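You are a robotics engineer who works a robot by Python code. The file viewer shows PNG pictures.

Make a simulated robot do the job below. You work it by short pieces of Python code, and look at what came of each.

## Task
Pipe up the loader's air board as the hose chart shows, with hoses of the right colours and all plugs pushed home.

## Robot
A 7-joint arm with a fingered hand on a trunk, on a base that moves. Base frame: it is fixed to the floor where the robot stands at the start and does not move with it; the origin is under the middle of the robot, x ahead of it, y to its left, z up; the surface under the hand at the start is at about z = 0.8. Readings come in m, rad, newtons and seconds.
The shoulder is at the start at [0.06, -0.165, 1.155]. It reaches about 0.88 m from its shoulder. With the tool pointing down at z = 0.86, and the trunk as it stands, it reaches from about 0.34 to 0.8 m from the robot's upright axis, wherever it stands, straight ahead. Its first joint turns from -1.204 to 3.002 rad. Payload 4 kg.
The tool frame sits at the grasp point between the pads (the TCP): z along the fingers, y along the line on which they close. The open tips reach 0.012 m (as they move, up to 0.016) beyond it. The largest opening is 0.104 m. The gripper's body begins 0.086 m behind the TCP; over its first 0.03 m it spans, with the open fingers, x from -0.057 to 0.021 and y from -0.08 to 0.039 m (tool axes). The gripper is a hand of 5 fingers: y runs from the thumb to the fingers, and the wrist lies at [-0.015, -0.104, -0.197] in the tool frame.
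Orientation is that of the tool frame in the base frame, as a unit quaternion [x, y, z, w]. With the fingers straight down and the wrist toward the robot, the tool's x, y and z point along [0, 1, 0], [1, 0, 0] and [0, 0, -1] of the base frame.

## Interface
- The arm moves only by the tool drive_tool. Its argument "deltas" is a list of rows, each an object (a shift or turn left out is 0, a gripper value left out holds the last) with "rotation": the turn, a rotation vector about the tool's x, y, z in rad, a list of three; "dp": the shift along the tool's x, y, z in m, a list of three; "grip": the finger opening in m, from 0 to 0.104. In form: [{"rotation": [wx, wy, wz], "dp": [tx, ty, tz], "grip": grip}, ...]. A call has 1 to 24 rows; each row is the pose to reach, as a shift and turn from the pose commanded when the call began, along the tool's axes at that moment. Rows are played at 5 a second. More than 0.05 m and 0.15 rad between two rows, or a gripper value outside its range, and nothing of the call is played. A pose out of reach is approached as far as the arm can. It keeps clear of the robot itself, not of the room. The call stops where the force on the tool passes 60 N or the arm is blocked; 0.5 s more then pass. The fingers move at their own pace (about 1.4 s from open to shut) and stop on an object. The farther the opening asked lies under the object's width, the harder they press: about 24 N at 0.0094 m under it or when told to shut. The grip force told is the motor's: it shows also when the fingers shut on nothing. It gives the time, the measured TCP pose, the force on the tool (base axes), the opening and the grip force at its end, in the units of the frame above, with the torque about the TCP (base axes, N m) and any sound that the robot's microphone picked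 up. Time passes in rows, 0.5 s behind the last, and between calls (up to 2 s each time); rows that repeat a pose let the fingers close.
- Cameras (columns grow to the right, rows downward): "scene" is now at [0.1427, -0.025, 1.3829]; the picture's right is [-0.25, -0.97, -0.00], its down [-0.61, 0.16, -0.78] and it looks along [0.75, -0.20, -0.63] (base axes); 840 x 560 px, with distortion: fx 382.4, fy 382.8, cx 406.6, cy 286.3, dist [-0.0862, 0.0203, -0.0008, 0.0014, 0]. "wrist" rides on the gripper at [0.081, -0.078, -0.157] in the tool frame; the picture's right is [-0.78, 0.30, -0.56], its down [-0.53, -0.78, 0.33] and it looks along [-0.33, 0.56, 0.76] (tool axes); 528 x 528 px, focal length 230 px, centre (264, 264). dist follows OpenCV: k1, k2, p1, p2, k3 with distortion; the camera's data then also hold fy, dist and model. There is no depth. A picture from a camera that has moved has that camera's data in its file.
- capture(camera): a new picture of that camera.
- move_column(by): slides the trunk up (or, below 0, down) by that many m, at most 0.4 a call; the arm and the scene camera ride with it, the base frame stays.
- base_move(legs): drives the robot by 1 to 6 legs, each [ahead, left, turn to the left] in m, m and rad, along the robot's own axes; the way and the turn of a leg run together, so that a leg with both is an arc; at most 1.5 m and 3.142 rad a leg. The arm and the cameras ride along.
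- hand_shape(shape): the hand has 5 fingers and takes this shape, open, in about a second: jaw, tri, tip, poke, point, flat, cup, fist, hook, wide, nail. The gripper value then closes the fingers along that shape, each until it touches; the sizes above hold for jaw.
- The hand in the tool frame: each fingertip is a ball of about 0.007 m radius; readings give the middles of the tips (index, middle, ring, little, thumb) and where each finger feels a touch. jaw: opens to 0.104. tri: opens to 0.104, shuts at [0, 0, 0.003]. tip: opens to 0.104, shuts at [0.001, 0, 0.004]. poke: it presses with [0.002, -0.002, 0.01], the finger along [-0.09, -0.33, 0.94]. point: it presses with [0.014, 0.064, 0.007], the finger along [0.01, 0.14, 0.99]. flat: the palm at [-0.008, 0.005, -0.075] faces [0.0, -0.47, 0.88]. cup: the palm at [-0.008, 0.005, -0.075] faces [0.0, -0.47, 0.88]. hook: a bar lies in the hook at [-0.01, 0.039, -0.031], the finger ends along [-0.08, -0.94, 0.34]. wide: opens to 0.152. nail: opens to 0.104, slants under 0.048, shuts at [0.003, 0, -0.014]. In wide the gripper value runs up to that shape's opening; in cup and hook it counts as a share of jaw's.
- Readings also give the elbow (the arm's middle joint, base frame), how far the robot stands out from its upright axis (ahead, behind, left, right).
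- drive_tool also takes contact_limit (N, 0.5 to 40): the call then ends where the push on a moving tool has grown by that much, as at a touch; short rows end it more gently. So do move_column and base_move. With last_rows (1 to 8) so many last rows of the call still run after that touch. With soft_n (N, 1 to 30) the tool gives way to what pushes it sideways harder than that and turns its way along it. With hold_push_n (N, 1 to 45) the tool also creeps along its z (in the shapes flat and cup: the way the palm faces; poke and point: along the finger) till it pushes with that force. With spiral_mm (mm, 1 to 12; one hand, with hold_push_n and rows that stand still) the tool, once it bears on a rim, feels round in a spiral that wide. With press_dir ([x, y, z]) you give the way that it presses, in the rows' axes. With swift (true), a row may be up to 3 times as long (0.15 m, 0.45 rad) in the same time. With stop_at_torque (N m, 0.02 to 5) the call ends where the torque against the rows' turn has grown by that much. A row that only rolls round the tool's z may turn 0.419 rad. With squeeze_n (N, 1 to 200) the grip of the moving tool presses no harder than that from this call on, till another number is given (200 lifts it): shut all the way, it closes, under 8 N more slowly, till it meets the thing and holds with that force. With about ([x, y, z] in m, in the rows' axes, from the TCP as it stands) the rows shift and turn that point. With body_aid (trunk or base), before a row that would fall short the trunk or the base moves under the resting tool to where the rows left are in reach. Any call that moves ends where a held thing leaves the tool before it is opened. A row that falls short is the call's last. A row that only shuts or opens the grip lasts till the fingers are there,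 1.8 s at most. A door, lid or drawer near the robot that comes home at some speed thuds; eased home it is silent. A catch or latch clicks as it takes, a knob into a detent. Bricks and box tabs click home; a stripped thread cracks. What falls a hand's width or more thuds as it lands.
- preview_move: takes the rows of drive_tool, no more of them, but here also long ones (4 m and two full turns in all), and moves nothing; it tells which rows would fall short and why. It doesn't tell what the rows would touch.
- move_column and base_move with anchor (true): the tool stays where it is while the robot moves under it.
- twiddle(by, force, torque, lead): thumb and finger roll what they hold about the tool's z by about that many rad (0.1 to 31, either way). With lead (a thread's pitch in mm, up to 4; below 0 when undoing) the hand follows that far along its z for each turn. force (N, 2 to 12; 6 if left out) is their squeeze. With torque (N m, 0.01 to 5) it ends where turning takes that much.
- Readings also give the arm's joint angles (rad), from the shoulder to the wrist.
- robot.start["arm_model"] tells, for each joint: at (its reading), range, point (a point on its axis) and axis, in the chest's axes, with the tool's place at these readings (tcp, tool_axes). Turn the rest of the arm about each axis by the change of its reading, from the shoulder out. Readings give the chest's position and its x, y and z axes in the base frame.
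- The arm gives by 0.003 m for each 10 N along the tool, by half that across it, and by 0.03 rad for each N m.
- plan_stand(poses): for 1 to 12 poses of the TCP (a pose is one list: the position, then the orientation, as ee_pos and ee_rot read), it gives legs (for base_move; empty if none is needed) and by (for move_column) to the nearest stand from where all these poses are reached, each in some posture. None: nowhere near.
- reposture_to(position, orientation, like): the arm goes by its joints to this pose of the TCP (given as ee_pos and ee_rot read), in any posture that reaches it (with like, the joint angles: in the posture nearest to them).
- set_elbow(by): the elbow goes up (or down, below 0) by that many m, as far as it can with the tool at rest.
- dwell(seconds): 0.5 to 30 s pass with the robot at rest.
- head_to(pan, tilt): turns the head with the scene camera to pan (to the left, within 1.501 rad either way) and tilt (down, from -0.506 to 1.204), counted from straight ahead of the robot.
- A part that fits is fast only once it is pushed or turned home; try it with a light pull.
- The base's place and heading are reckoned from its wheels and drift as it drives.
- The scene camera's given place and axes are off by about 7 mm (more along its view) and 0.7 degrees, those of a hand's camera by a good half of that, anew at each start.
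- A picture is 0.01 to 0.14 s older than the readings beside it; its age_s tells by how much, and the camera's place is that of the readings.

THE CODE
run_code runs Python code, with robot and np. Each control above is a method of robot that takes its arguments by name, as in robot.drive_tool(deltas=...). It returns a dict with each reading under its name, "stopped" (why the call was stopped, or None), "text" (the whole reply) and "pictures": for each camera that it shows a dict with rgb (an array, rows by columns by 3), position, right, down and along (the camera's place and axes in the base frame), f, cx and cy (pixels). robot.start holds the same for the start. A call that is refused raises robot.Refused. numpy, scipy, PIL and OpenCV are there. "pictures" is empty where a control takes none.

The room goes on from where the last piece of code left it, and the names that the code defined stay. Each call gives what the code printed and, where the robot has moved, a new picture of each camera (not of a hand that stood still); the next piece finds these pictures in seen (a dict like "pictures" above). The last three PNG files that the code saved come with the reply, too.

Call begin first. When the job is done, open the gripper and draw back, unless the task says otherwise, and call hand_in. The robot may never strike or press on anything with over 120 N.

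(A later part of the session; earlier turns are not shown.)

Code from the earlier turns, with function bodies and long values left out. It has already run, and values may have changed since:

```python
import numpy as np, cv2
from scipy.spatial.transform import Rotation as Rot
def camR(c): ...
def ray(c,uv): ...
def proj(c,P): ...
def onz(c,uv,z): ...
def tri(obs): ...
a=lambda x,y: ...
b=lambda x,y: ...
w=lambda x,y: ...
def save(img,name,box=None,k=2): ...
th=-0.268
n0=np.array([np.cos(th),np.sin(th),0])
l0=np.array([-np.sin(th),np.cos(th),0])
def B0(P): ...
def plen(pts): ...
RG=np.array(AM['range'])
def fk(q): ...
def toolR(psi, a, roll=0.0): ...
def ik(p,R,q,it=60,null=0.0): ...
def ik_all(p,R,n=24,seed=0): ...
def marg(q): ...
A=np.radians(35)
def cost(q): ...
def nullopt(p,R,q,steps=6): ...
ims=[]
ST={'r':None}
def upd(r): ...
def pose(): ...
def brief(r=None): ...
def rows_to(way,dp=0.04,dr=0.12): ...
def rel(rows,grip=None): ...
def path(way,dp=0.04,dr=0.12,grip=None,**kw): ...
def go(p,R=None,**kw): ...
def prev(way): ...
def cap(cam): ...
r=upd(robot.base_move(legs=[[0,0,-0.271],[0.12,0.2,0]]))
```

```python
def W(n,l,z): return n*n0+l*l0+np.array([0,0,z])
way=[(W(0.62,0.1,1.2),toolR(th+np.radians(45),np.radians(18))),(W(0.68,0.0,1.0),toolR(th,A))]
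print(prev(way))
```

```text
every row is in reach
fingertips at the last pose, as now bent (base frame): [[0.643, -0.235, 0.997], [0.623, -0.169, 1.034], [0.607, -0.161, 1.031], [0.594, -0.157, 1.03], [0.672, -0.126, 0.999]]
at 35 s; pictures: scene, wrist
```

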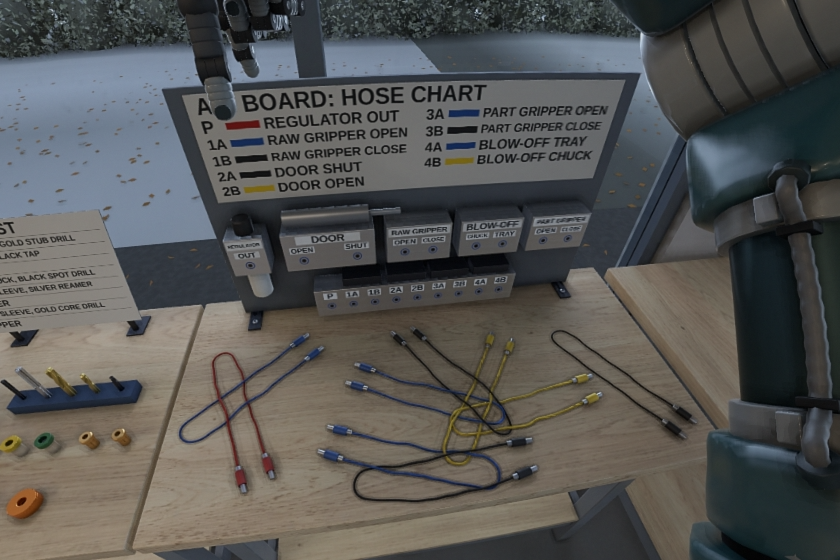

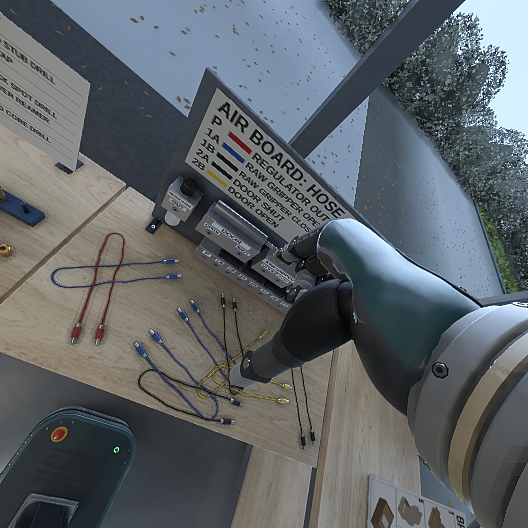

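```python
path(way,grip=0.035);brief()
print(ST['r']['elbow'],ST['r']['chest position'])
```

```text
t: 40.9 | ee_pos: [0.6561, -0.1805, 0.9973] | ft_force: [0.7, 0.1, 0.1] | torque: [-0.02, -0.02, -0.03] | gripper_width: 0.0321 | grip_force: 0.0 | fingertips: [[-0.0001, 0.0253, 0.0039], [-0.0088, -0.0033, -0.0474], [-0.0254, -0.0072, -0.0557], [-0.0359, -0.0082, -0.0619], [-0.0012, -0.0256, 0.003]] | joint angles: [1.621, 0.771, -1.97, 2.011, -2.384, 1.765, -0.044]
[0.3767, -0.2865, 1.2631] [0.176, 0.1682, 1.258]
at 41 s; pictures: scene, wrist
```

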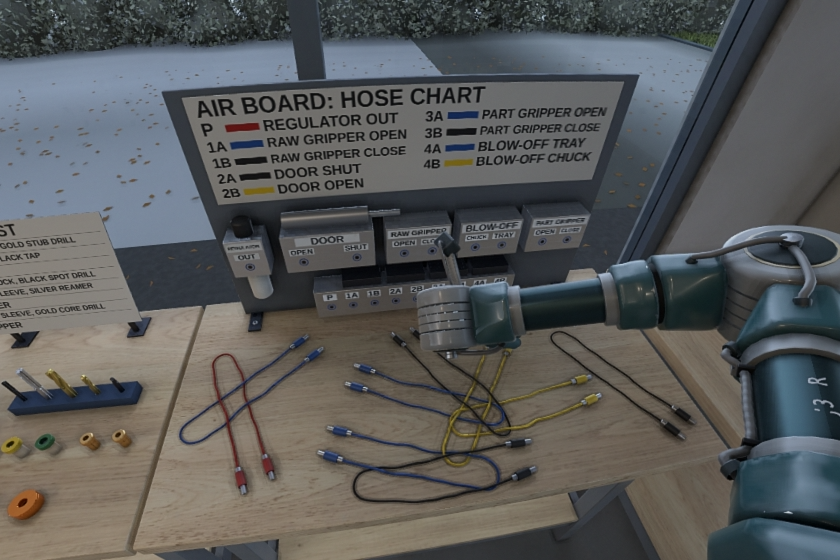

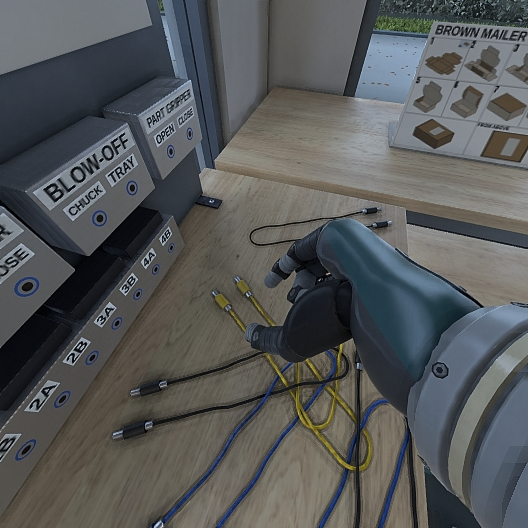

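```python
def view(cam='wrist'):
    r=upd(robot.capture(camera=cam));c=dict(r['pictures'][cam]);c['p']=np.array(r['ee_pos']);c['R']=Rot.from_quat(r['ee_rot']).as_matrix();c['r']={k:v for k,v in r.items() if k!='pictures'};return c
V=[view()];SV=[view('scene')]
print(V[0]['r']['text'])
D=np.radians
poses=[(W(0.74,-0.1,0.90),toolR(th,A)),(W(0.78,-0.08,0.88),toolR(th+D(25),A)),(W(0.74,0.05,0.92),toolR(th+D(40),D(25))),(W(0.76,0.14,0.90),toolR(th+D(20),A)),(W(0.72,0.18,0.96),toolR(th+D(55),D(15))),(W(0.74,0.3,0.95),toolR(th+D(80),D(0))),(W(0.74,0.05,0.95),toolR(th+D(90),D(0)))]
print(prev(poses))
```

```text
Traceback (most recent call last):
  File "code11", line 4, in <module>
    V=[view()];SV=[view('scene')]
       ~~~~^^
  File "code11", line 3, in view
    r=upd(robot.capture(camera=cam));c=dict(r['pictures'][cam]);c['p']=np.array(r['ee_pos']);c['R']=Rot.from_quat(r['ee_rot']).as_matrix();c['r']={k:v for k,v in r.items() if k!='pictures'};return c
                                                                                ~^^^^^^^^^^
KeyError: 'ee_pos'
at 41 s; pictures: none, as the robot has not moved
```

```python
print(ST['r']['text'])
upd(robot.dwell(seconds=0.5));print(ST['r']['text'])
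def view(cam='wrist'):
    c=dict(robot.capture(camera=cam)['pictures'][cam]);c['p'],c['R']=pose();c['r']={k:v for k,v in ST['r'].items() if k!='pictures'};return c
V=[view()];SV=[view('scene')]
c=V[0];print(c['R'].T@(c['position']-c['p']),c['R'].T@camR(c))
D=np.radians
poses=[(W(0.74,-0.1,0.90),toolR(th,A)),(W(0.78,-0.08,0.88),toolR(th+D(25),A)),(W(0.74,0.05,0.92),toolR(th+D(40),D(25))),(W(0.76,0.14,0.90),toolR(th+D(20),A)),(W(0.72,0.18,0.96),toolR(th+D(55),D(15))),(W(0.74,0.3,0.95),toolR(th+D(80),D(0))),(W(0.74,0.05,0.95),toolR(th+D(90),D(0)))]
print(prev(poses))
```

```text
taken
t: 41.4
ee_pos: [0.6558, -0.181, 0.9975]
ee_rot: [0.945, -0.127, 0.297, 0.043]
ft_force: [-0.5, -0.2, -0.1]
mean force: [0.13, -0.02, -0.28]
torque: [0.0, 0.03, 0.0]
gripper_width: 0.0321
grip_force: 0.0
shape: tip
fingertips: [[-0.0001, 0.0253, 0.0039], [-0.0088, -0.0033, -0.0474], [-0.0254, -0.0072, -0.0557], [-0.0359, -0.0082, -0.0619], [-0.0012, -0.0256, 0.003]]
joint angles: [1.621, 0.773, -1.97, 2.011, -2.384, 1.765, -0.044]
elbow: [0.3767, -0.2865, 1.2631]
trunk travel left (down, up): [-0.749, 0.161]
robot x, y, heading: [0.1736, 0.1724, -0.261]
stands out: [0.57, 0.24, 0.24, 0.466]
chest position: [0.1759, 0.1681, 1.258]
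chest axes: [[0.9667, -0.256, -0.0026], [0.256, 0.9667, 0.0026], [0.0018, -0.0032, 1.0]]
head pan, tilt: [-0.15, 0.749]
[ 0.0823 -0.0759 -0.1577] [[-0.7765 -0.5353 -0.3322]
 [ 0.2975 -0.7763  0.5557]
 [-0.5555  0.3327  0.7621]]
every row is in reach
fingertips at the last pose, as now bent (base frame): [[0.75, -0.155, 0.949], [0.72, -0.156, 1.0], [0.713, -0.171, 1.008], [0.709, -0.181, 1.015], [0.701, -0.143, 0.95]]
at 41 s; pictures: scene, wrist
```

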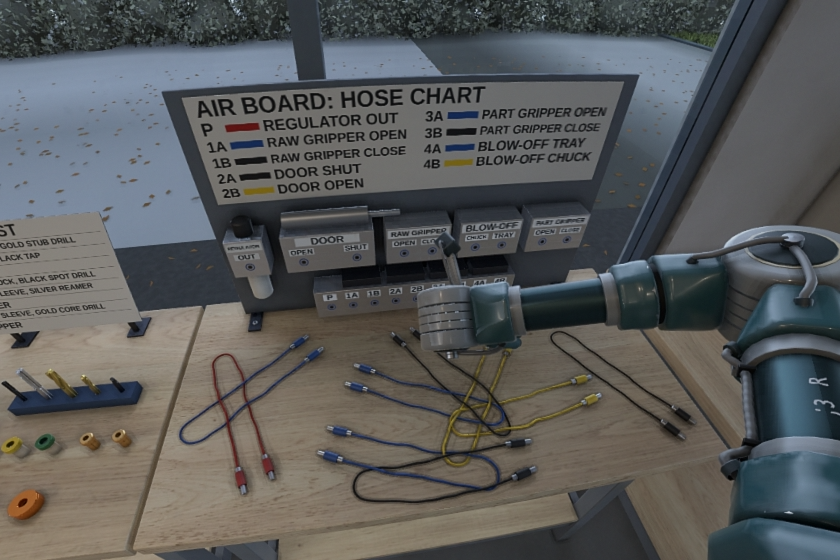

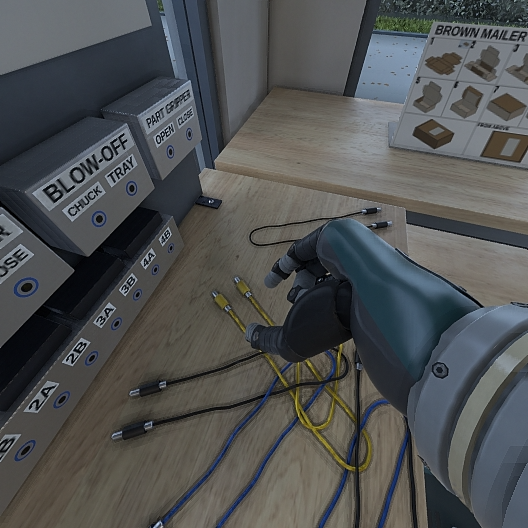

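```python
for p,R in poses:
    ok=go(p,R)
    if not ok:break
    upd(robot.dwell(seconds=0.5))
    c=view();V.append(c);SV.append(view('scene'))
    print(c['p']-p,Rot.from_matrix(c['R']@R.T).as_rotvec(),'cam',c['R'].T@(c['position']-c['p']),Rot.from_matrix((c['R'].T@camR(c))@(V[0]['R'].T@camR(V[0])).T).as_rotvec(),c['r']['joint angles'])
ims=[c['rgb'] for c in V]
while len(ims)<8:ims.append(ims[0]*0)
save(np.vstack([np.hstack(ims[:4]),np.hstack(ims[4:8])]),'a.png',k=0.9)
```

```text
[ 0.0019  0.0006 -0.0002] [ 0.0044 -0.0007  0.0001] cam [ 0.0818 -0.0761 -0.1567] [-0.0015 -0.0017  0.0004] [1.466, 0.833, -2.046, 1.651, -2.552, 1.379, -0.15]
[-0.0012 -0.0005  0.0028] [-0.0021 -0.003  -0.0011] cam [ 0.0809 -0.0759 -0.1586] [-0.0017 -0.0033 -0.0001] [1.504, 0.871, -2.147, 1.588, -2.719, 0.956, -0.367]
[-0.0004 -0.0026  0.0036] [ 0.0024 -0.0049  0.0017] cam [ 0.0813 -0.0767 -0.1562] [-0.0011 -0.0032  0.001 ] [1.599, 0.742, -2.124, 1.791, -2.55, 1.115, -0.607]
[ 0.0011  0.0007 -0.0036] [-0.0041  0.0071 -0.0025] cam [ 0.0802 -0.0776 -0.1569] [ 0.0006 -0.0013  0.0006] [1.408, 0.394, -1.995, 1.571, -2.567, 1.447, -0.187]
[-0.0022  0.0013  0.0005] [ 0.0015 -0.0064  0.0016] cam [ 0.0814 -0.0768 -0.1575] [-0.0017 -0.0019  0.0014] [1.662, 0.464, -2.042, 1.782, -2.325, 1.25, -0.846]
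[-0.0029 -0.0019 -0.0034] [0.004  0.0049 0.0006] cam [ 0.0813 -0.078  -0.1573] [-0.0025 -0.0023  0.0012] [1.641, 0.112, -2.035, 1.417, -2.131, 1.147, -1.395]
[0.0018 0.0009 0.0061] [0.0016 0.0012 0.0042] cam [ 0.0818 -0.0782 -0.156 ] [-0.0018 -0.0003  0.001 ] [1.737, 0.761, -2.147, 1.705, -2.222, 0.801, -1.81]
at 55 s; pictures: scene, wrist, a.png
```

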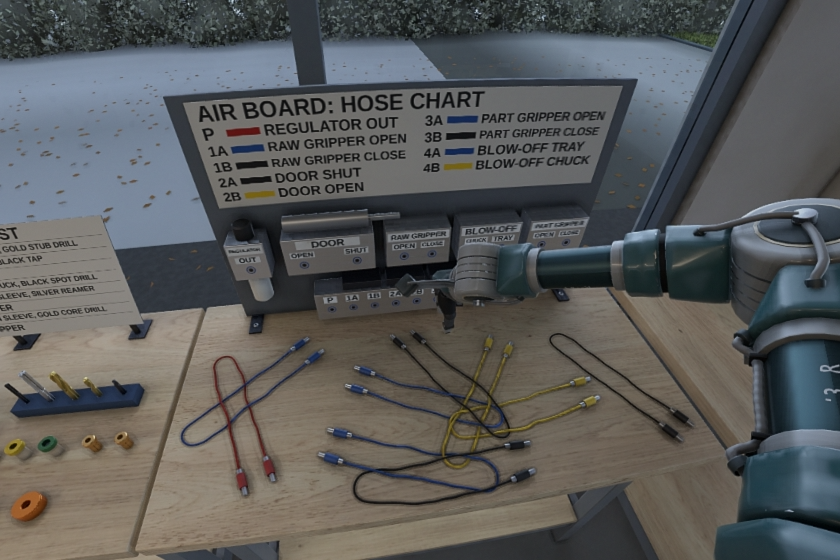

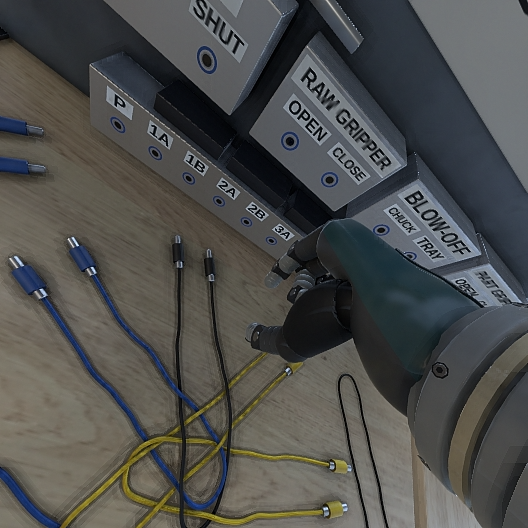

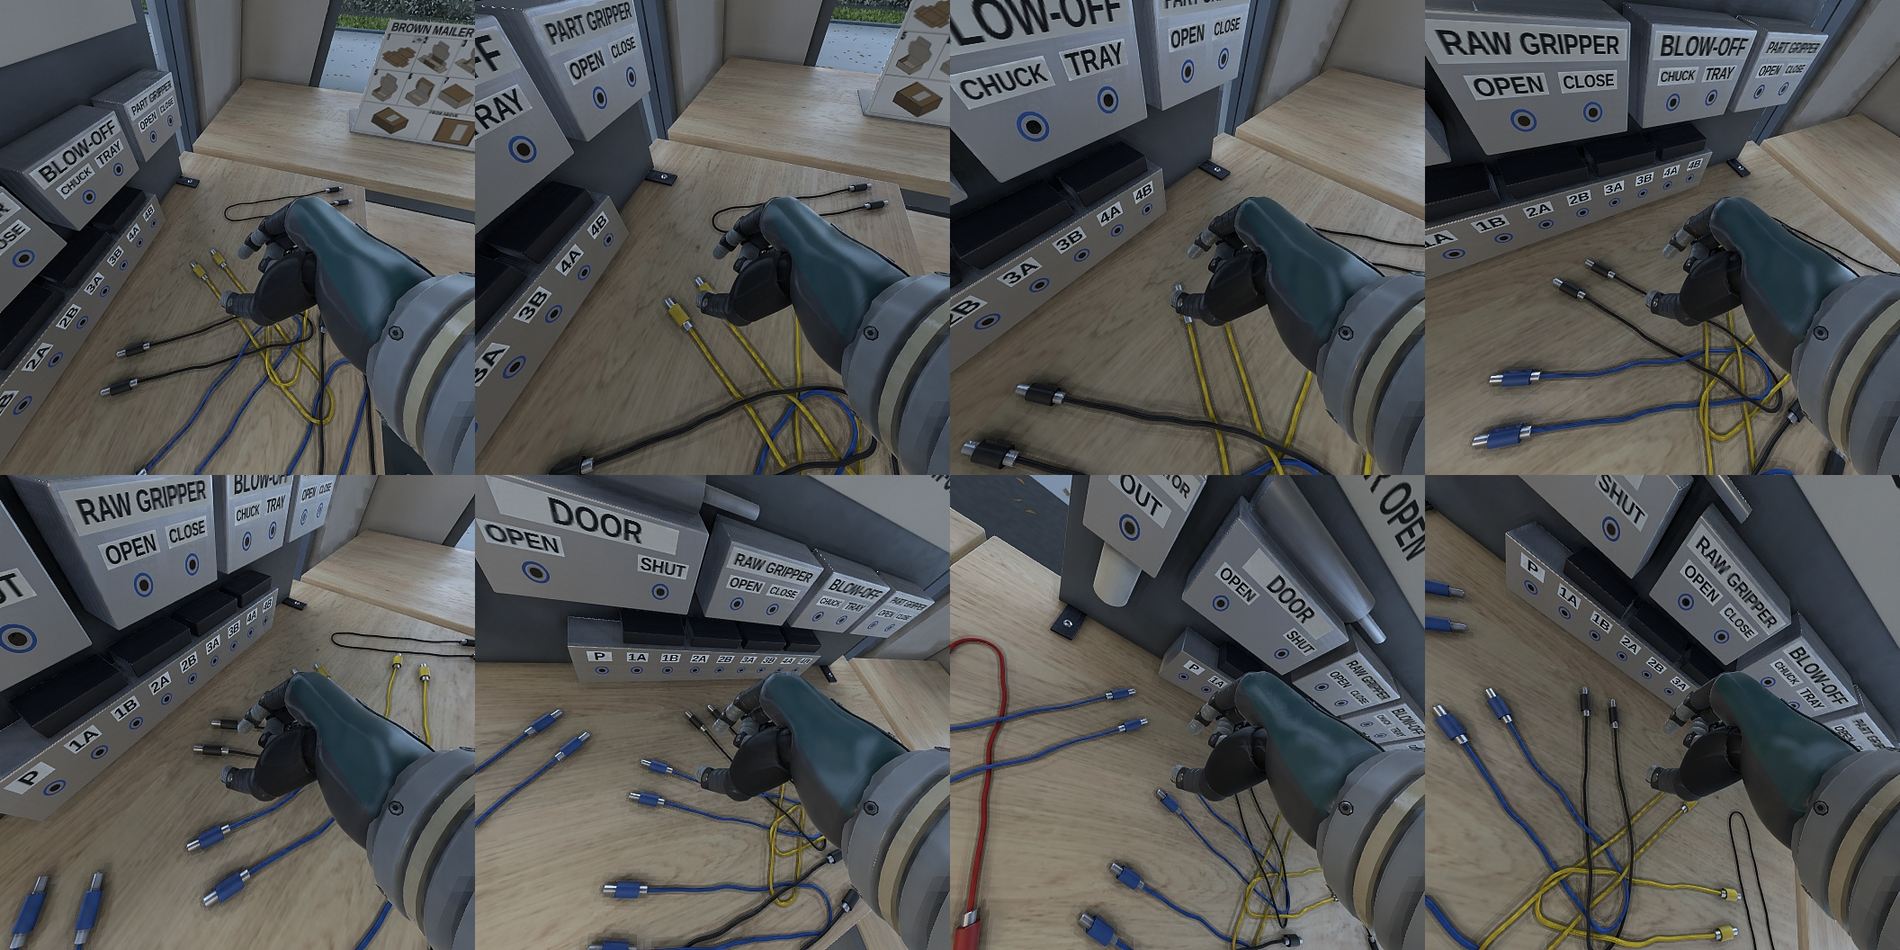

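```python
def rect(c,o,ex,ey,w,h,res):
    # image of plane around o: columns along ex, rows along ey
    nx,ny=int(round(w/res)),int(round(h/res))
    X,Y=np.meshgrid((np.arange(nx)-(nx-1)/2)*res,(np.arange(ny)-(ny-1)/2)*res)
    P=o+X[...,None]*ex+Y[...,None]*ey
    Q=(P-c['position'])@camR(c)
    z=np.maximum(Q[...,2],1e-3);x=Q[...,0]/z;y=Q[...,1]/z
    d=c.get('dist',None)
    if d is not None:
        r2=x*x+y*y;k=1+d[0]*r2+d[1]*r2*r2
        x,y=x*k+2*d[2]*x*y+d[3]*(r2+2*x*x),y*k+d[2]*(r2+2*y*y)+2*d[3]*x*y
    u=c['f']*x+c['cx'];v=c.get('fy',c['f'])*y+c['cy']
    return cv2.remap(c['rgb'],u.astype(np.float32),v.astype(np.float32),cv2.INTER_CUBIC)
UP=np.array([0,0,1.])
ims=[rect(c,W(0.887,0.07,0.92),-l0,-UP,0.8,0.22,0.0005) for c in [SV[0],V[3],V[5],V[7]]]
save(np.vstack(ims),'a.png',k=1)
save(V[2]['rgb'],'b.png',(0,380,200,528),6)
```

```text
at 55 s; pictures: a.png, b.png
```

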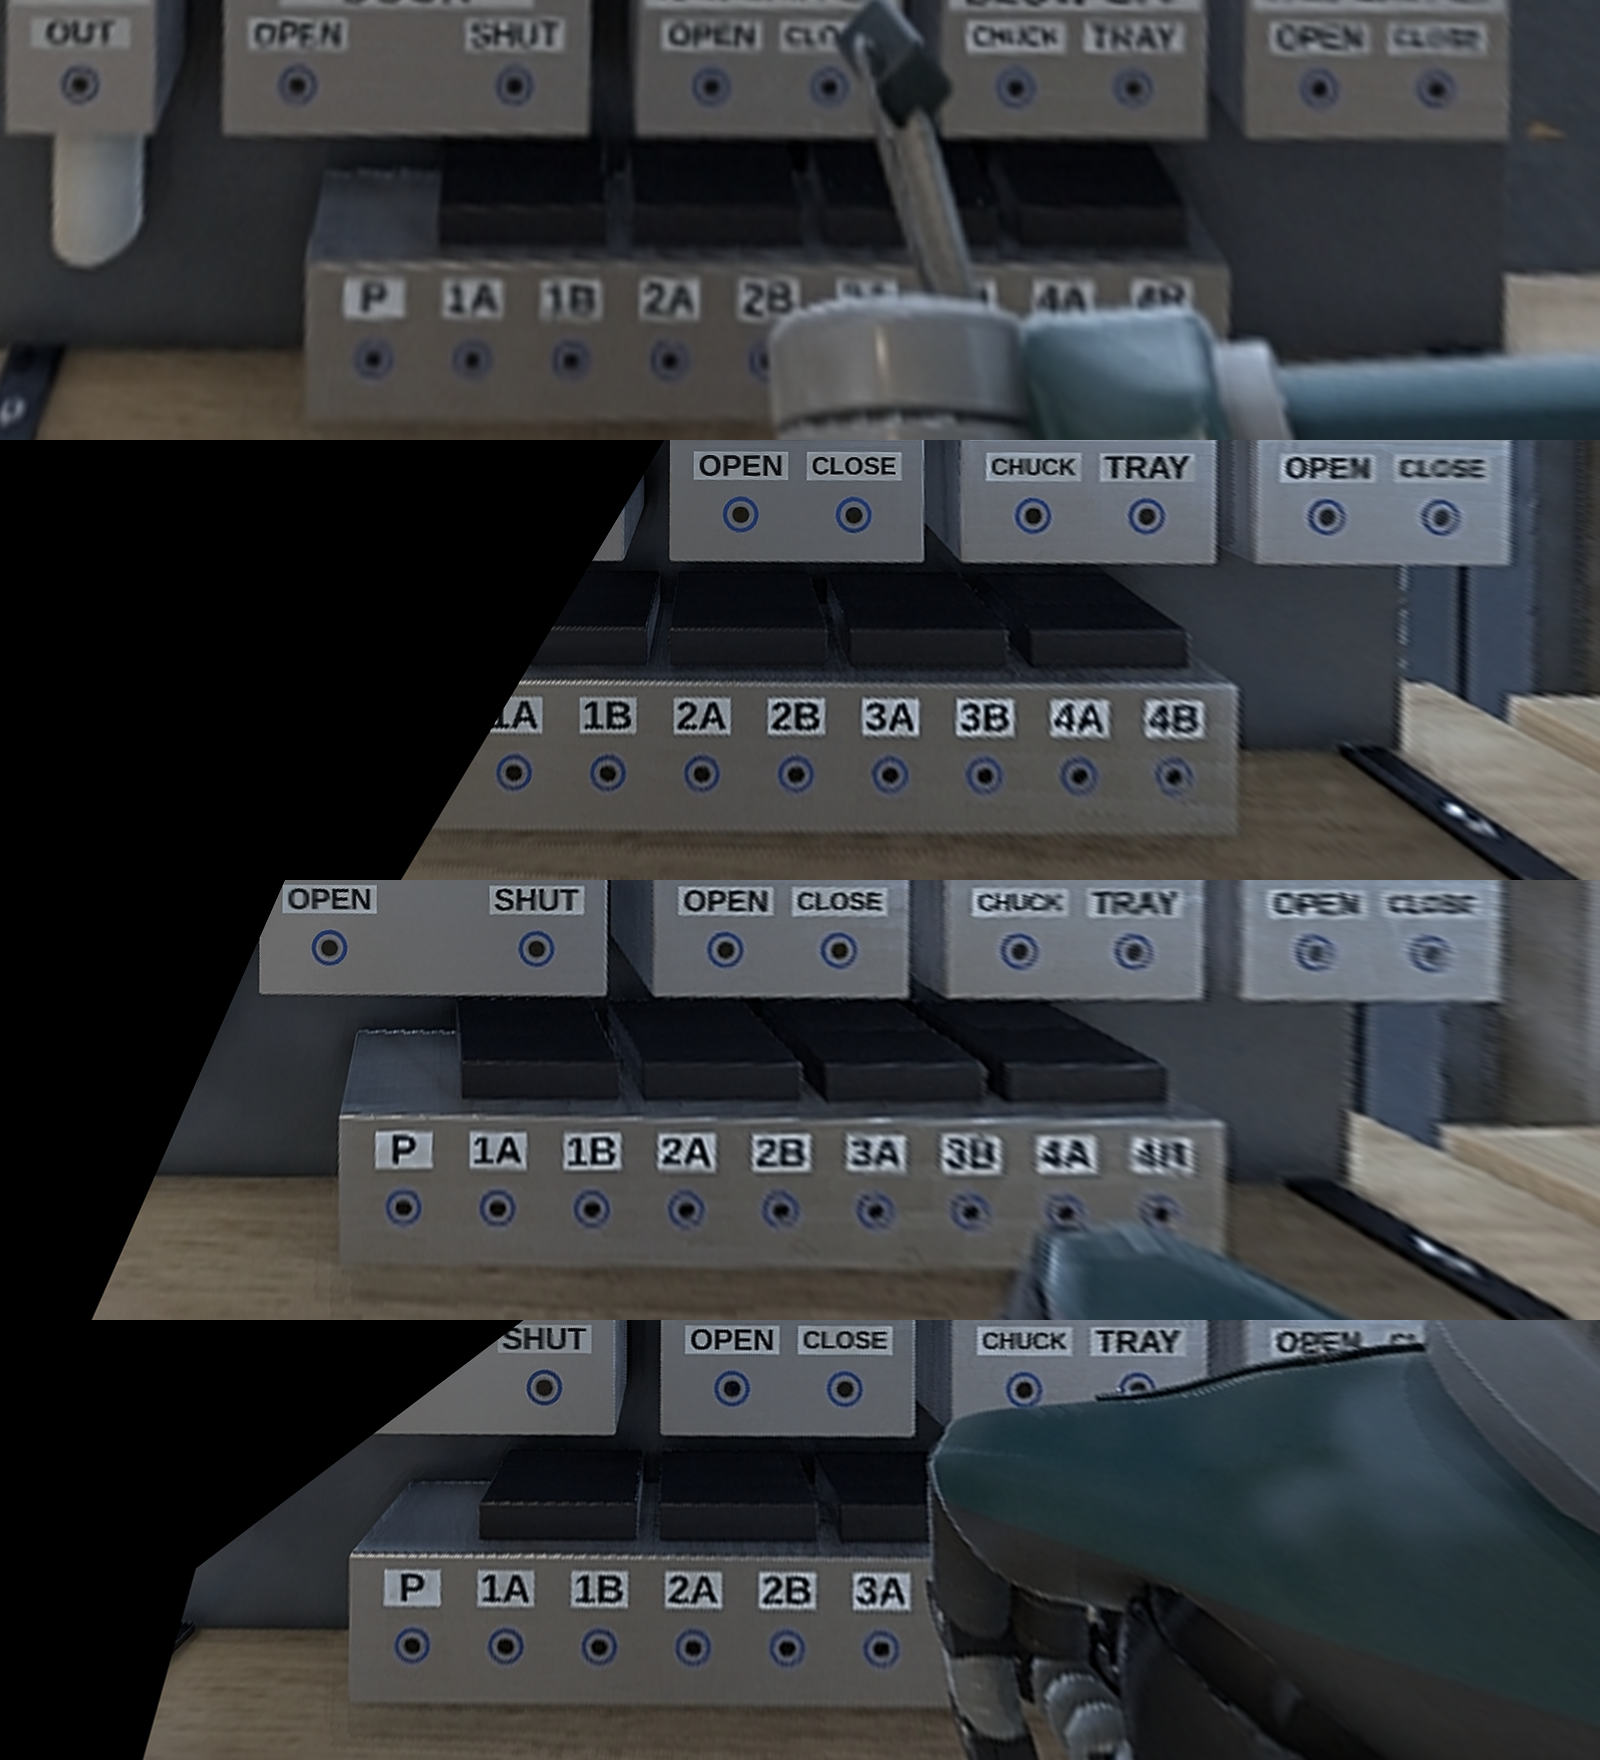

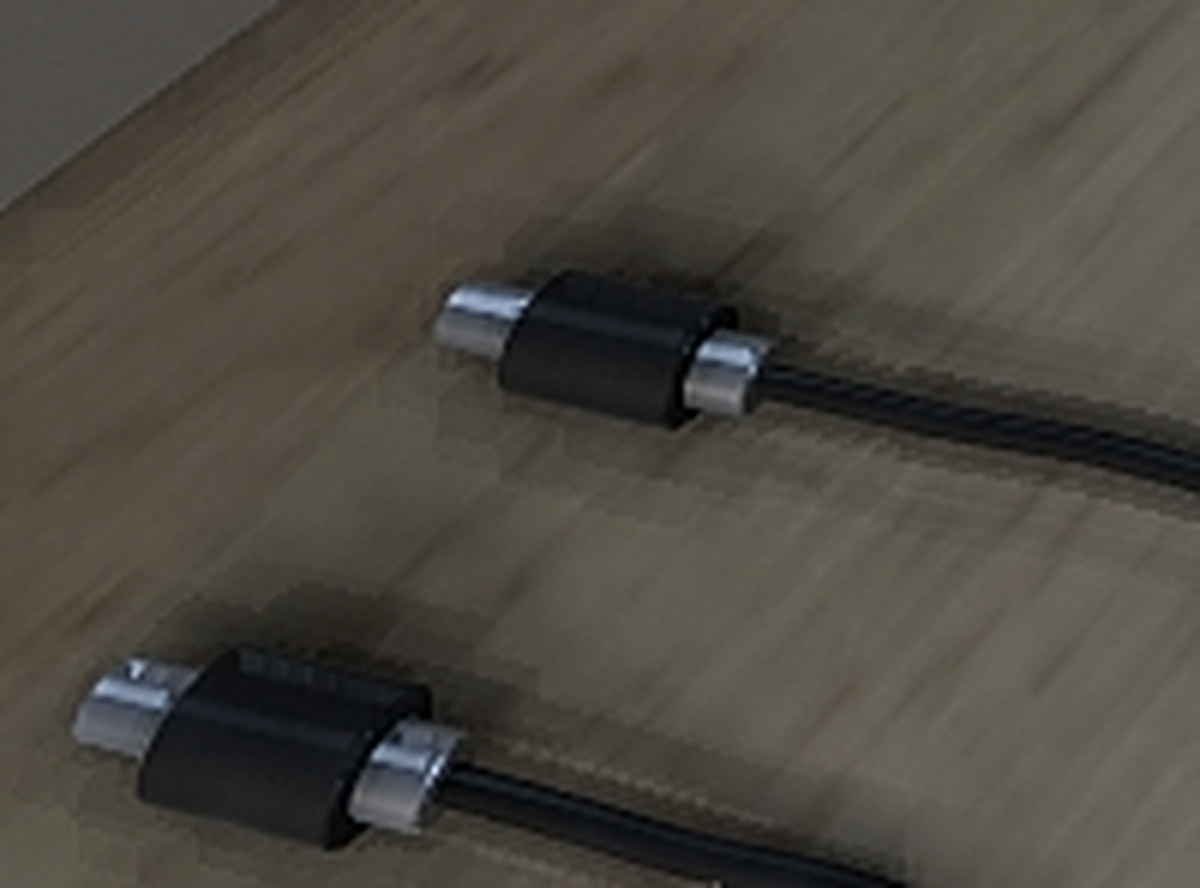

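```python
from scipy.optimize import least_squares
LOW=['P','1A','1B','2A','2B','3A','3B','4A','4B'];UPN=['OUT','DOPEN','DSHUT','ROPEN','RCLOSE','CHUCK','TRAY','POPEN','PCLOSE']
NAMES=LOW+UPN
PP={}
for i,k in enumerate(LOW):PP[k]=W(0.887,0.07+(799.5-410-94.3*i)*0.0005,0.865)
for k,x in zip(UPN,[125,333,541,731,845,1025,1139,1320,1436]):PP[k]=W(0.887,0.07+(799.5-x)*0.0005,0.994)
res=0.0003
def mk_t():
    N=81;X,Y=np.meshgrid((np.arange(N)-40)*res,(np.arange(N)-40)*res);r=np.hypot(X,Y)
    t=np.ones((N,N,3),np.float32)*100
    t[(r>0.007)&(r<0.009)]=(45,65,120);t[r<0.0044]=(25,25,25)
    return cv2.GaussianBlur(t,(0,0),2.5)
TPL=mk_t()
def findport(c,P,lv,search=0.012):
    uv=proj(c,P)[0];H,Wd=c['rgb'].shape[:2]
    if (P-c['position'])@c['along']<0.03 or not(8<uv[0]<Wd-8 and 8<uv[1]<H-8):return None
    n=81+2*int(search/res)
    im=rect(c,P,-lv,-UP,n*res,n*res,res).astype(np.float32)
    m=cv2.matchTemplate(im,TPL,cv2.TM_CCOEFF_NORMED)
    _,sc,_,(x,y)=cv2.minMaxLoc(m)
    if not(0<x<m.shape[1]-1 and 0<y<m.shape[0]-1):return None
    dx=0.5*(m[y,x-1]-m[y,x+1])/(m[y,x-1]-2*m[y,x]+m[y,x+1]);dy=0.5*(m[y-1,x]-m[y+1,x])/(m[y-1,x]-2*m[y,x]+m[y+1,x])
    k=(m.shape[0]-1)/2
    Q=P-lv*(x+dx-k)*res-UP*(y+dy-k)*res
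    return proj(c,Q)[0],sc,Q
obs=[]
for i,c in enumerate(V):
    o=[]
    for k in NAMES:
        f=findport(c,PP[k],l0,0.016)
        if f and f[1]>0.65:obs.append((i,k,f[0]));o.append(f'{k}:{f[1]:.2f}')
    print(i,o)
def corr(c,x,extra=None):
    # x: mount correction in camera axes (3 shift, 3 rot)
    d=dict(c);R=camR(c);u,_,vt=np.linalg.svd(R);R=u@vt
    pos=c['position']+R@x[:3];R=R@Rot.from_rotvec(x[3:6]).as_matrix()
    if extra is not None:
        pos=pos+extra[:3];R=Rot.from_rotvec(extra[3:]).as_matrix()@R
    d['position']=pos;d['right'],d['down'],d['along']=R.T;return d
def resid(x):
    P=dict(zip(NAMES,x[6:60].reshape(18,3)));E=x[60:].reshape(-1,6)
    cs=[corr(c,x[:6],E[i]) for i,c in enumerate(V)]
    r=[(proj(cs[i],P[k])[0]-uv)/0.3 for i,k,uv in obs]
    pr=np.array([P[k] for k in NAMES])
    return np.r_[np.concatenate(r),(E/np.array([.0007]*3+[.002]*3)).ravel(),x[:3]/0.004,x[3:6]/0.008,(pr-np.array([PP[k] for k in NAMES])).ravel()/0.05,(pr[9,2]-pr[10,2])/0.0005,((pr[9]-pr[10])@n0)/0.001]
x0=np.r_[np.zeros(6),np.array([PP[k] for k in NAMES]).ravel(),np.zeros(6*len(V))]
so=least_squares(resid,x0,loss='soft_l1',x_scale=0.001)
x=so.x;print('mount',x[:6]);print(x[60:].reshape(-1,6));print('rms px',np.sqrt(np.mean(so.fun[:2*len(obs)]**2))*0.3)
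for k,P in zip(NAMES,x[6:60].reshape(18,3)):print(k,B0(P))
```

```text
0 ['1B:0.89', '2A:0.90', '2B:0.89', '3A:0.88', '3B:0.85', '4A:0.86', '4B:0.85', 'RCLOSE:0.92', 'CHUCK:0.90', 'TRAY:0.87', 'POPEN:0.85', 'PCLOSE:0.82']
1 ['3A:0.91', '3B:0.90', '4A:0.89', '4B:0.87', 'TRAY:0.89', 'POPEN:0.86', 'PCLOSE:0.82']
2 ['2B:0.89', '3A:0.88', '3B:0.88', '4A:0.88', '4B:0.87', 'CHUCK:0.90', 'TRAY:0.88', 'POPEN:0.85', 'PCLOSE:0.81']
3 ['1A:0.88', '1B:0.87', '2A:0.88', '2B:0.88', '3A:0.87', '3B:0.86', '4A:0.87', '4B:0.84', 'ROPEN:0.90', 'RCLOSE:0.90', 'CHUCK:0.88', 'TRAY:0.85', 'POPEN:0.81', 'PCLOSE:0.76']
4 ['P:0.89', '1A:0.89', '1B:0.88', '2A:0.88', '2B:0.86', '3A:0.85', '3B:0.85', '4A:0.85', '4B:0.84', 'ROPEN:0.89', 'RCLOSE:0.88', 'CHUCK:0.82', 'TRAY:0.78']
5 ['P:0.87', '1A:0.86', '1B:0.86', '2A:0.86', '2B:0.85', '3A:0.82', '3B:0.83', '4A:0.73', '4B:0.80', 'DOPEN:0.87', 'DSHUT:0.87', 'ROPEN:0.87', 'RCLOSE:0.86', 'CHUCK:0.83', 'TRAY:0.80', 'POPEN:0.70', 'PCLOSE:0.71']
6 ['P:0.85', '1A:0.86', 'OUT:0.83', 'DOPEN:0.87', 'DSHUT:0.85', 'ROPEN:0.84', 'RCLOSE:0.79', 'CHUCK:0.75', 'TRAY:0.67']
7 ['P:0.88', '1A:0.86', '1B:0.86', '2A:0.87', '2B:0.86', '3A:0.85', 'DSHUT:0.84', 'ROPEN:0.88', 'RCLOSE:0.88', 'CHUCK:0.71']
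mount [-0.0033  0.0034 -0.0031  0.0015  0.0009 -0.0039]
[[-0.0005 -0.      0.0004 -0.0001  0.0009 -0.0001]
 [ 0.0002  0.0005  0.0004  0.0003 -0.0003  0.0004]
 [ 0.0004  0.0007 -0.0008  0.0008 -0.0001  0.0008]
 [-0.0006 -0.0005  0.0005 -0.0007 -0.0003 -0.0007]
 [ 0.0003 -0.0007  0.0002 -0.0006 -0.0003 -0.0012]
 [-0.0002  0.0003 -0.0001 -0.0003  0.0005  0.0005]
 [ 0.0002  0.0002 -0.0001  0.0013 -0.0002  0.001 ]
 [-0.     -0.0005 -0.0008 -0.0005  0.0004 -0.0007]]
rms px 0.043365124996901955
P [0.8963 0.2739 0.8489]
1A [0.8964 0.2239 0.8487]
1B [0.8965 0.1739 0.8486]
2A [0.8965 0.1238 0.8486]
2B [0.8966 0.0737 0.8484]
3A [0.8967 0.0236 0.8484]
3B [ 0.8967 -0.0266  0.8484]
4A [ 0.8969 -0.0768  0.8482]
4B [ 0.8969 -0.1269  0.8483]
OUT [0.8961 0.4232 0.987 ]
DOPEN [0.8961 0.3135 0.987 ]
DSHUT [0.8963 0.2037 0.9868]
ROPEN [0.8964 0.1037 0.9867]
RCLOSE [0.8964 0.0437 0.9867]
CHUCK [ 0.8967 -0.0517  0.9866]
TRAY [ 0.8967 -0.1119  0.9866]
POPEN [ 0.8966 -0.207   0.9866]
PCLOSE [ 0.8964 -0.2667  0.9867]
at 55 s; pictures: none, as the robot has not moved
```

```python
MW=x[:6].copy();E=x[60:].reshape(-1,6)
VC=[corr(c,MW,E[i]) for i,c in enumerate(V)]
PM={}
for k,P in zip(NAMES,x[6:60].reshape(18,3)):
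    q=B0(P);PM[k]=np.array([0,q[1],0.8485 if k in LOW else 0.9868])
BD={'th':th-0.001,'o':0.8966*n0.copy()}
def bn(): return np.array([np.cos(BD['th']),np.sin(BD['th']),0])
def bl(): return np.array([-np.sin(BD['th']),np.cos(BD['th']),0])
def Wb(n,l,z): return BD['o']+n*bn()+l*bl()+z*UP
def Bb(P): d=np.array(P)-BD['o'];return np.array([d@bn(),d@bl(),d[2]])
print([Bb(P)-PM[k] for k,P in zip(NAMES,x[6:60].reshape(18,3))][::4])
# table height by plane sweep on wood grain
def hp(im):
    g=cv2.cvtColor(im,cv2.COLOR_RGB2GRAY).astype(np.float32);return cv2.GaussianBlur(g,(0,0),1.5)-cv2.GaussianBlur(g,(0,0),8)
for (i,j,n,l) in [(1,2,-0.045,-0.03),(3,4,-0.045,0.17),(3,7,-0.045,0.17),(4,5,-0.09,0.22),(5,7,-0.09,0.22)]:
    sc=[]
    zs=np.arange(0.79,0.81,0.0005)
    for z in zs:
        A1,A2=[hp(rect(VC[t],Wb(n,l,z),-bl(),-bn(),0.08,0.05,0.0005)) for t in (i,j)]
        sc.append(np.corrcoef(A1.ravel(),A2.ravel())[0,1])
    print(i,j,zs[np.argmax(sc)],max(sc))
ims=[rect(VC[t],Wb(-0.13,0.15,0.807),-bl(),-bn(),0.24,0.2,0.0003) for t in (2,3,4,7)]
save(np.vstack([np.hstack(ims[:2]),np.hstack(ims[2:])]),'a.png',k=1)
```

```text
[array([-0.0006, -0.    ,  0.0004]), array([-0.0001, -0.    , -0.0001]), array([ 0.0004,  0.    , -0.0002]), array([-0.0004, -0.    , -0.0001]), array([ 0.0002,  0.    , -0.0002])]
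1 2 0.7905 0.9665797243065398
3 4 0.8064999999999982 0.5728959770420082
3 7 0.8019999999999987 0.8901657030729779
4 5 0.798999999999999 0.9626270661166907
5 7 0.7964999999999993 0.9595606752609055
at 55 s; pictures: a.png
```

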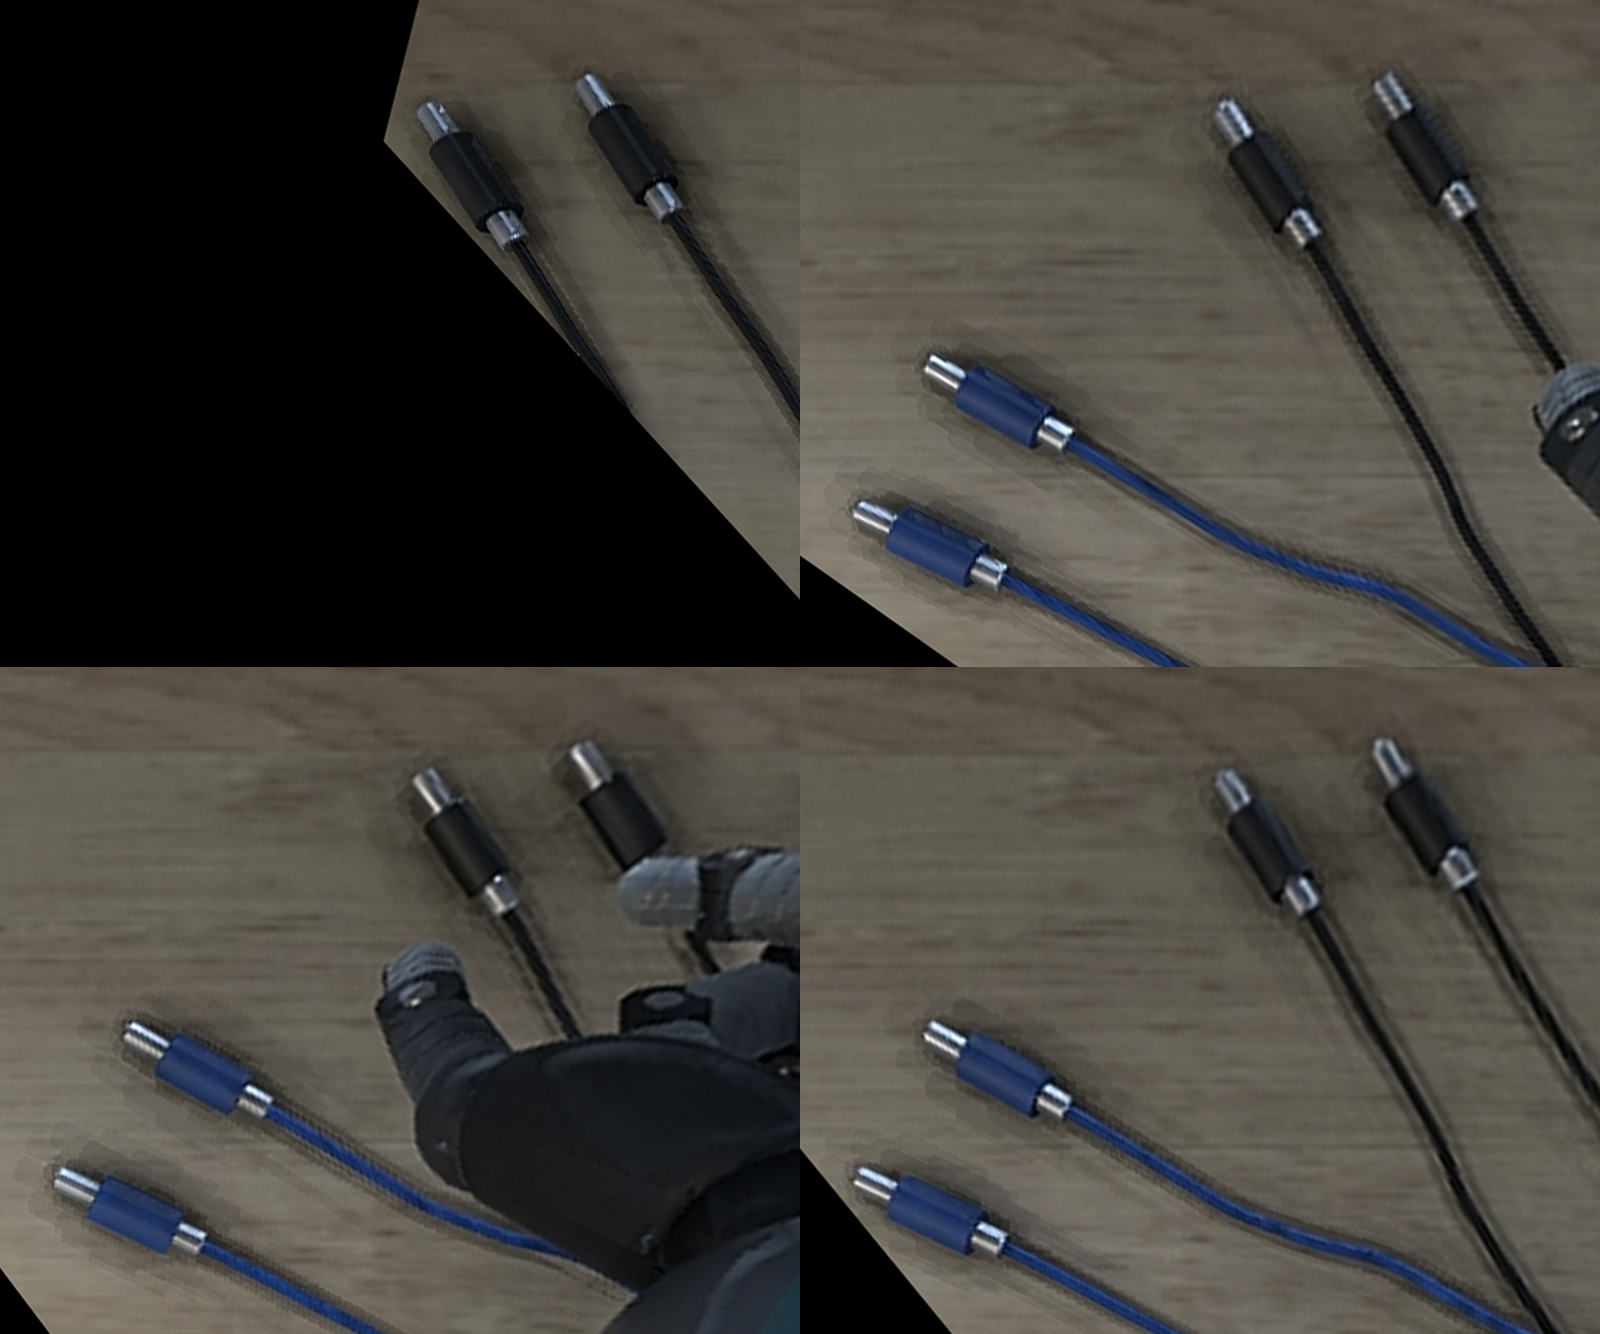

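```python
BD['th']=th+0.001
print([Bb(P)-PM[k] for k,P in zip(NAMES,x[6:60].reshape(18,3))][::4])
BD['th']=th-0.001;BD['o']=0.8967*n0.copy()
print([Bb(P)-PM[k] for k,P in zip(NAMES,x[6:60].reshape(18,3))][::4])
BD['th']=th;BD['o']=0.8966*n0.copy()
def port(k): return Wb(*PM[k])
def detect(c,search=0.012,names=NAMES,thr=0.65):
    o=[]
    for k in names:
        f=findport(c,port(k),bl(),search)
        if f and f[1]>thr:o.append((k,f[0]))
    return o
so_=[(c,detect(c,0.02,thr=0.6)) for c in SV]
print([len(o) for c,o in so_])
def rs(x):
    return np.r_[np.concatenate([(proj(corr(c,x),port(k))[0]-uv)/0.5 for c,o in so_ for k,uv in o]),x[:3]/0.007,x[3:]/0.012]
q=least_squares(rs,np.zeros(6),loss='soft_l1',x_scale=0.001);MS=q.x;print(MS,np.sqrt(np.mean(q.fun**2))*0.5)
def topview(c,n=-0.23,l=0.08,w=1.04,h=0.5,res=0.00065,z=0.805,grid=0.1):
    im=rect(c,Wb(n,l,z),-bl(),-bn(),w,h,res).copy();H,Wd=im.shape[:2]
    for g in np.arange(-1,1,grid):
        xx=int(round((l-g)/res+(Wd-1)/2));yy=int(round((n-g)/res+(H-1)/2))
        if 0<=xx<Wd: cv2.line(im,(xx,0),(xx,8),(0,255,0),1);cv2.putText(im,f'{g:.2f}',(xx-15,22),0,0.42,(0,255,0),1)
        if 0<=yy<H: cv2.line(im,(0,yy),(8,yy),(0,255,0),1);cv2.putText(im,f'{g:.2f}',(10,yy+4),0,0.42,(0,255,0),1)
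        for g2 in np.arange(-1,1,grid):
            y2=int(round((n-g2)/res+(H-1)/2))
            if 0<=xx<Wd and 0<=y2<H: cv2.circle(im,(xx,y2),1,(0,255,0),-1)
    return im
def gam(im,g=0.7): return (255*(im/255.)**g).astype(np.uint8)
save(gam(topview(corr(SV[-1],MS))),'a.png',k=1)
save(gam(np.hstack([topview(VC[t],-0.3,0.02,0.26,0.26,0.0005) for t in (0,3,7)])),'b.png',k=1)
```

```text
[array([-0.    ,  0.    ,  0.0004]), array([ 0.0001, -0.    , -0.0001]), array([ 0.0001, -0.    , -0.0002]), array([-0.0001,  0.    , -0.0001]), array([-0.0002,  0.    , -0.0002])]
[array([-0.0007, -0.    ,  0.0004]), array([-0.0002, -0.    , -0.0001]), array([ 0.0003,  0.    , -0.0002]), array([-0.0005, -0.    , -0.0001]), array([ 0.0001,  0.    , -0.0002])]
[13, 17, 17, 14, 18, 8, 9, 12]
[ 0.0007 -0.0006 -0.0046  0.0074  0.0107 -0.0011] 0.09577241369536946
at 55 s; pictures: a.png, b.png
```

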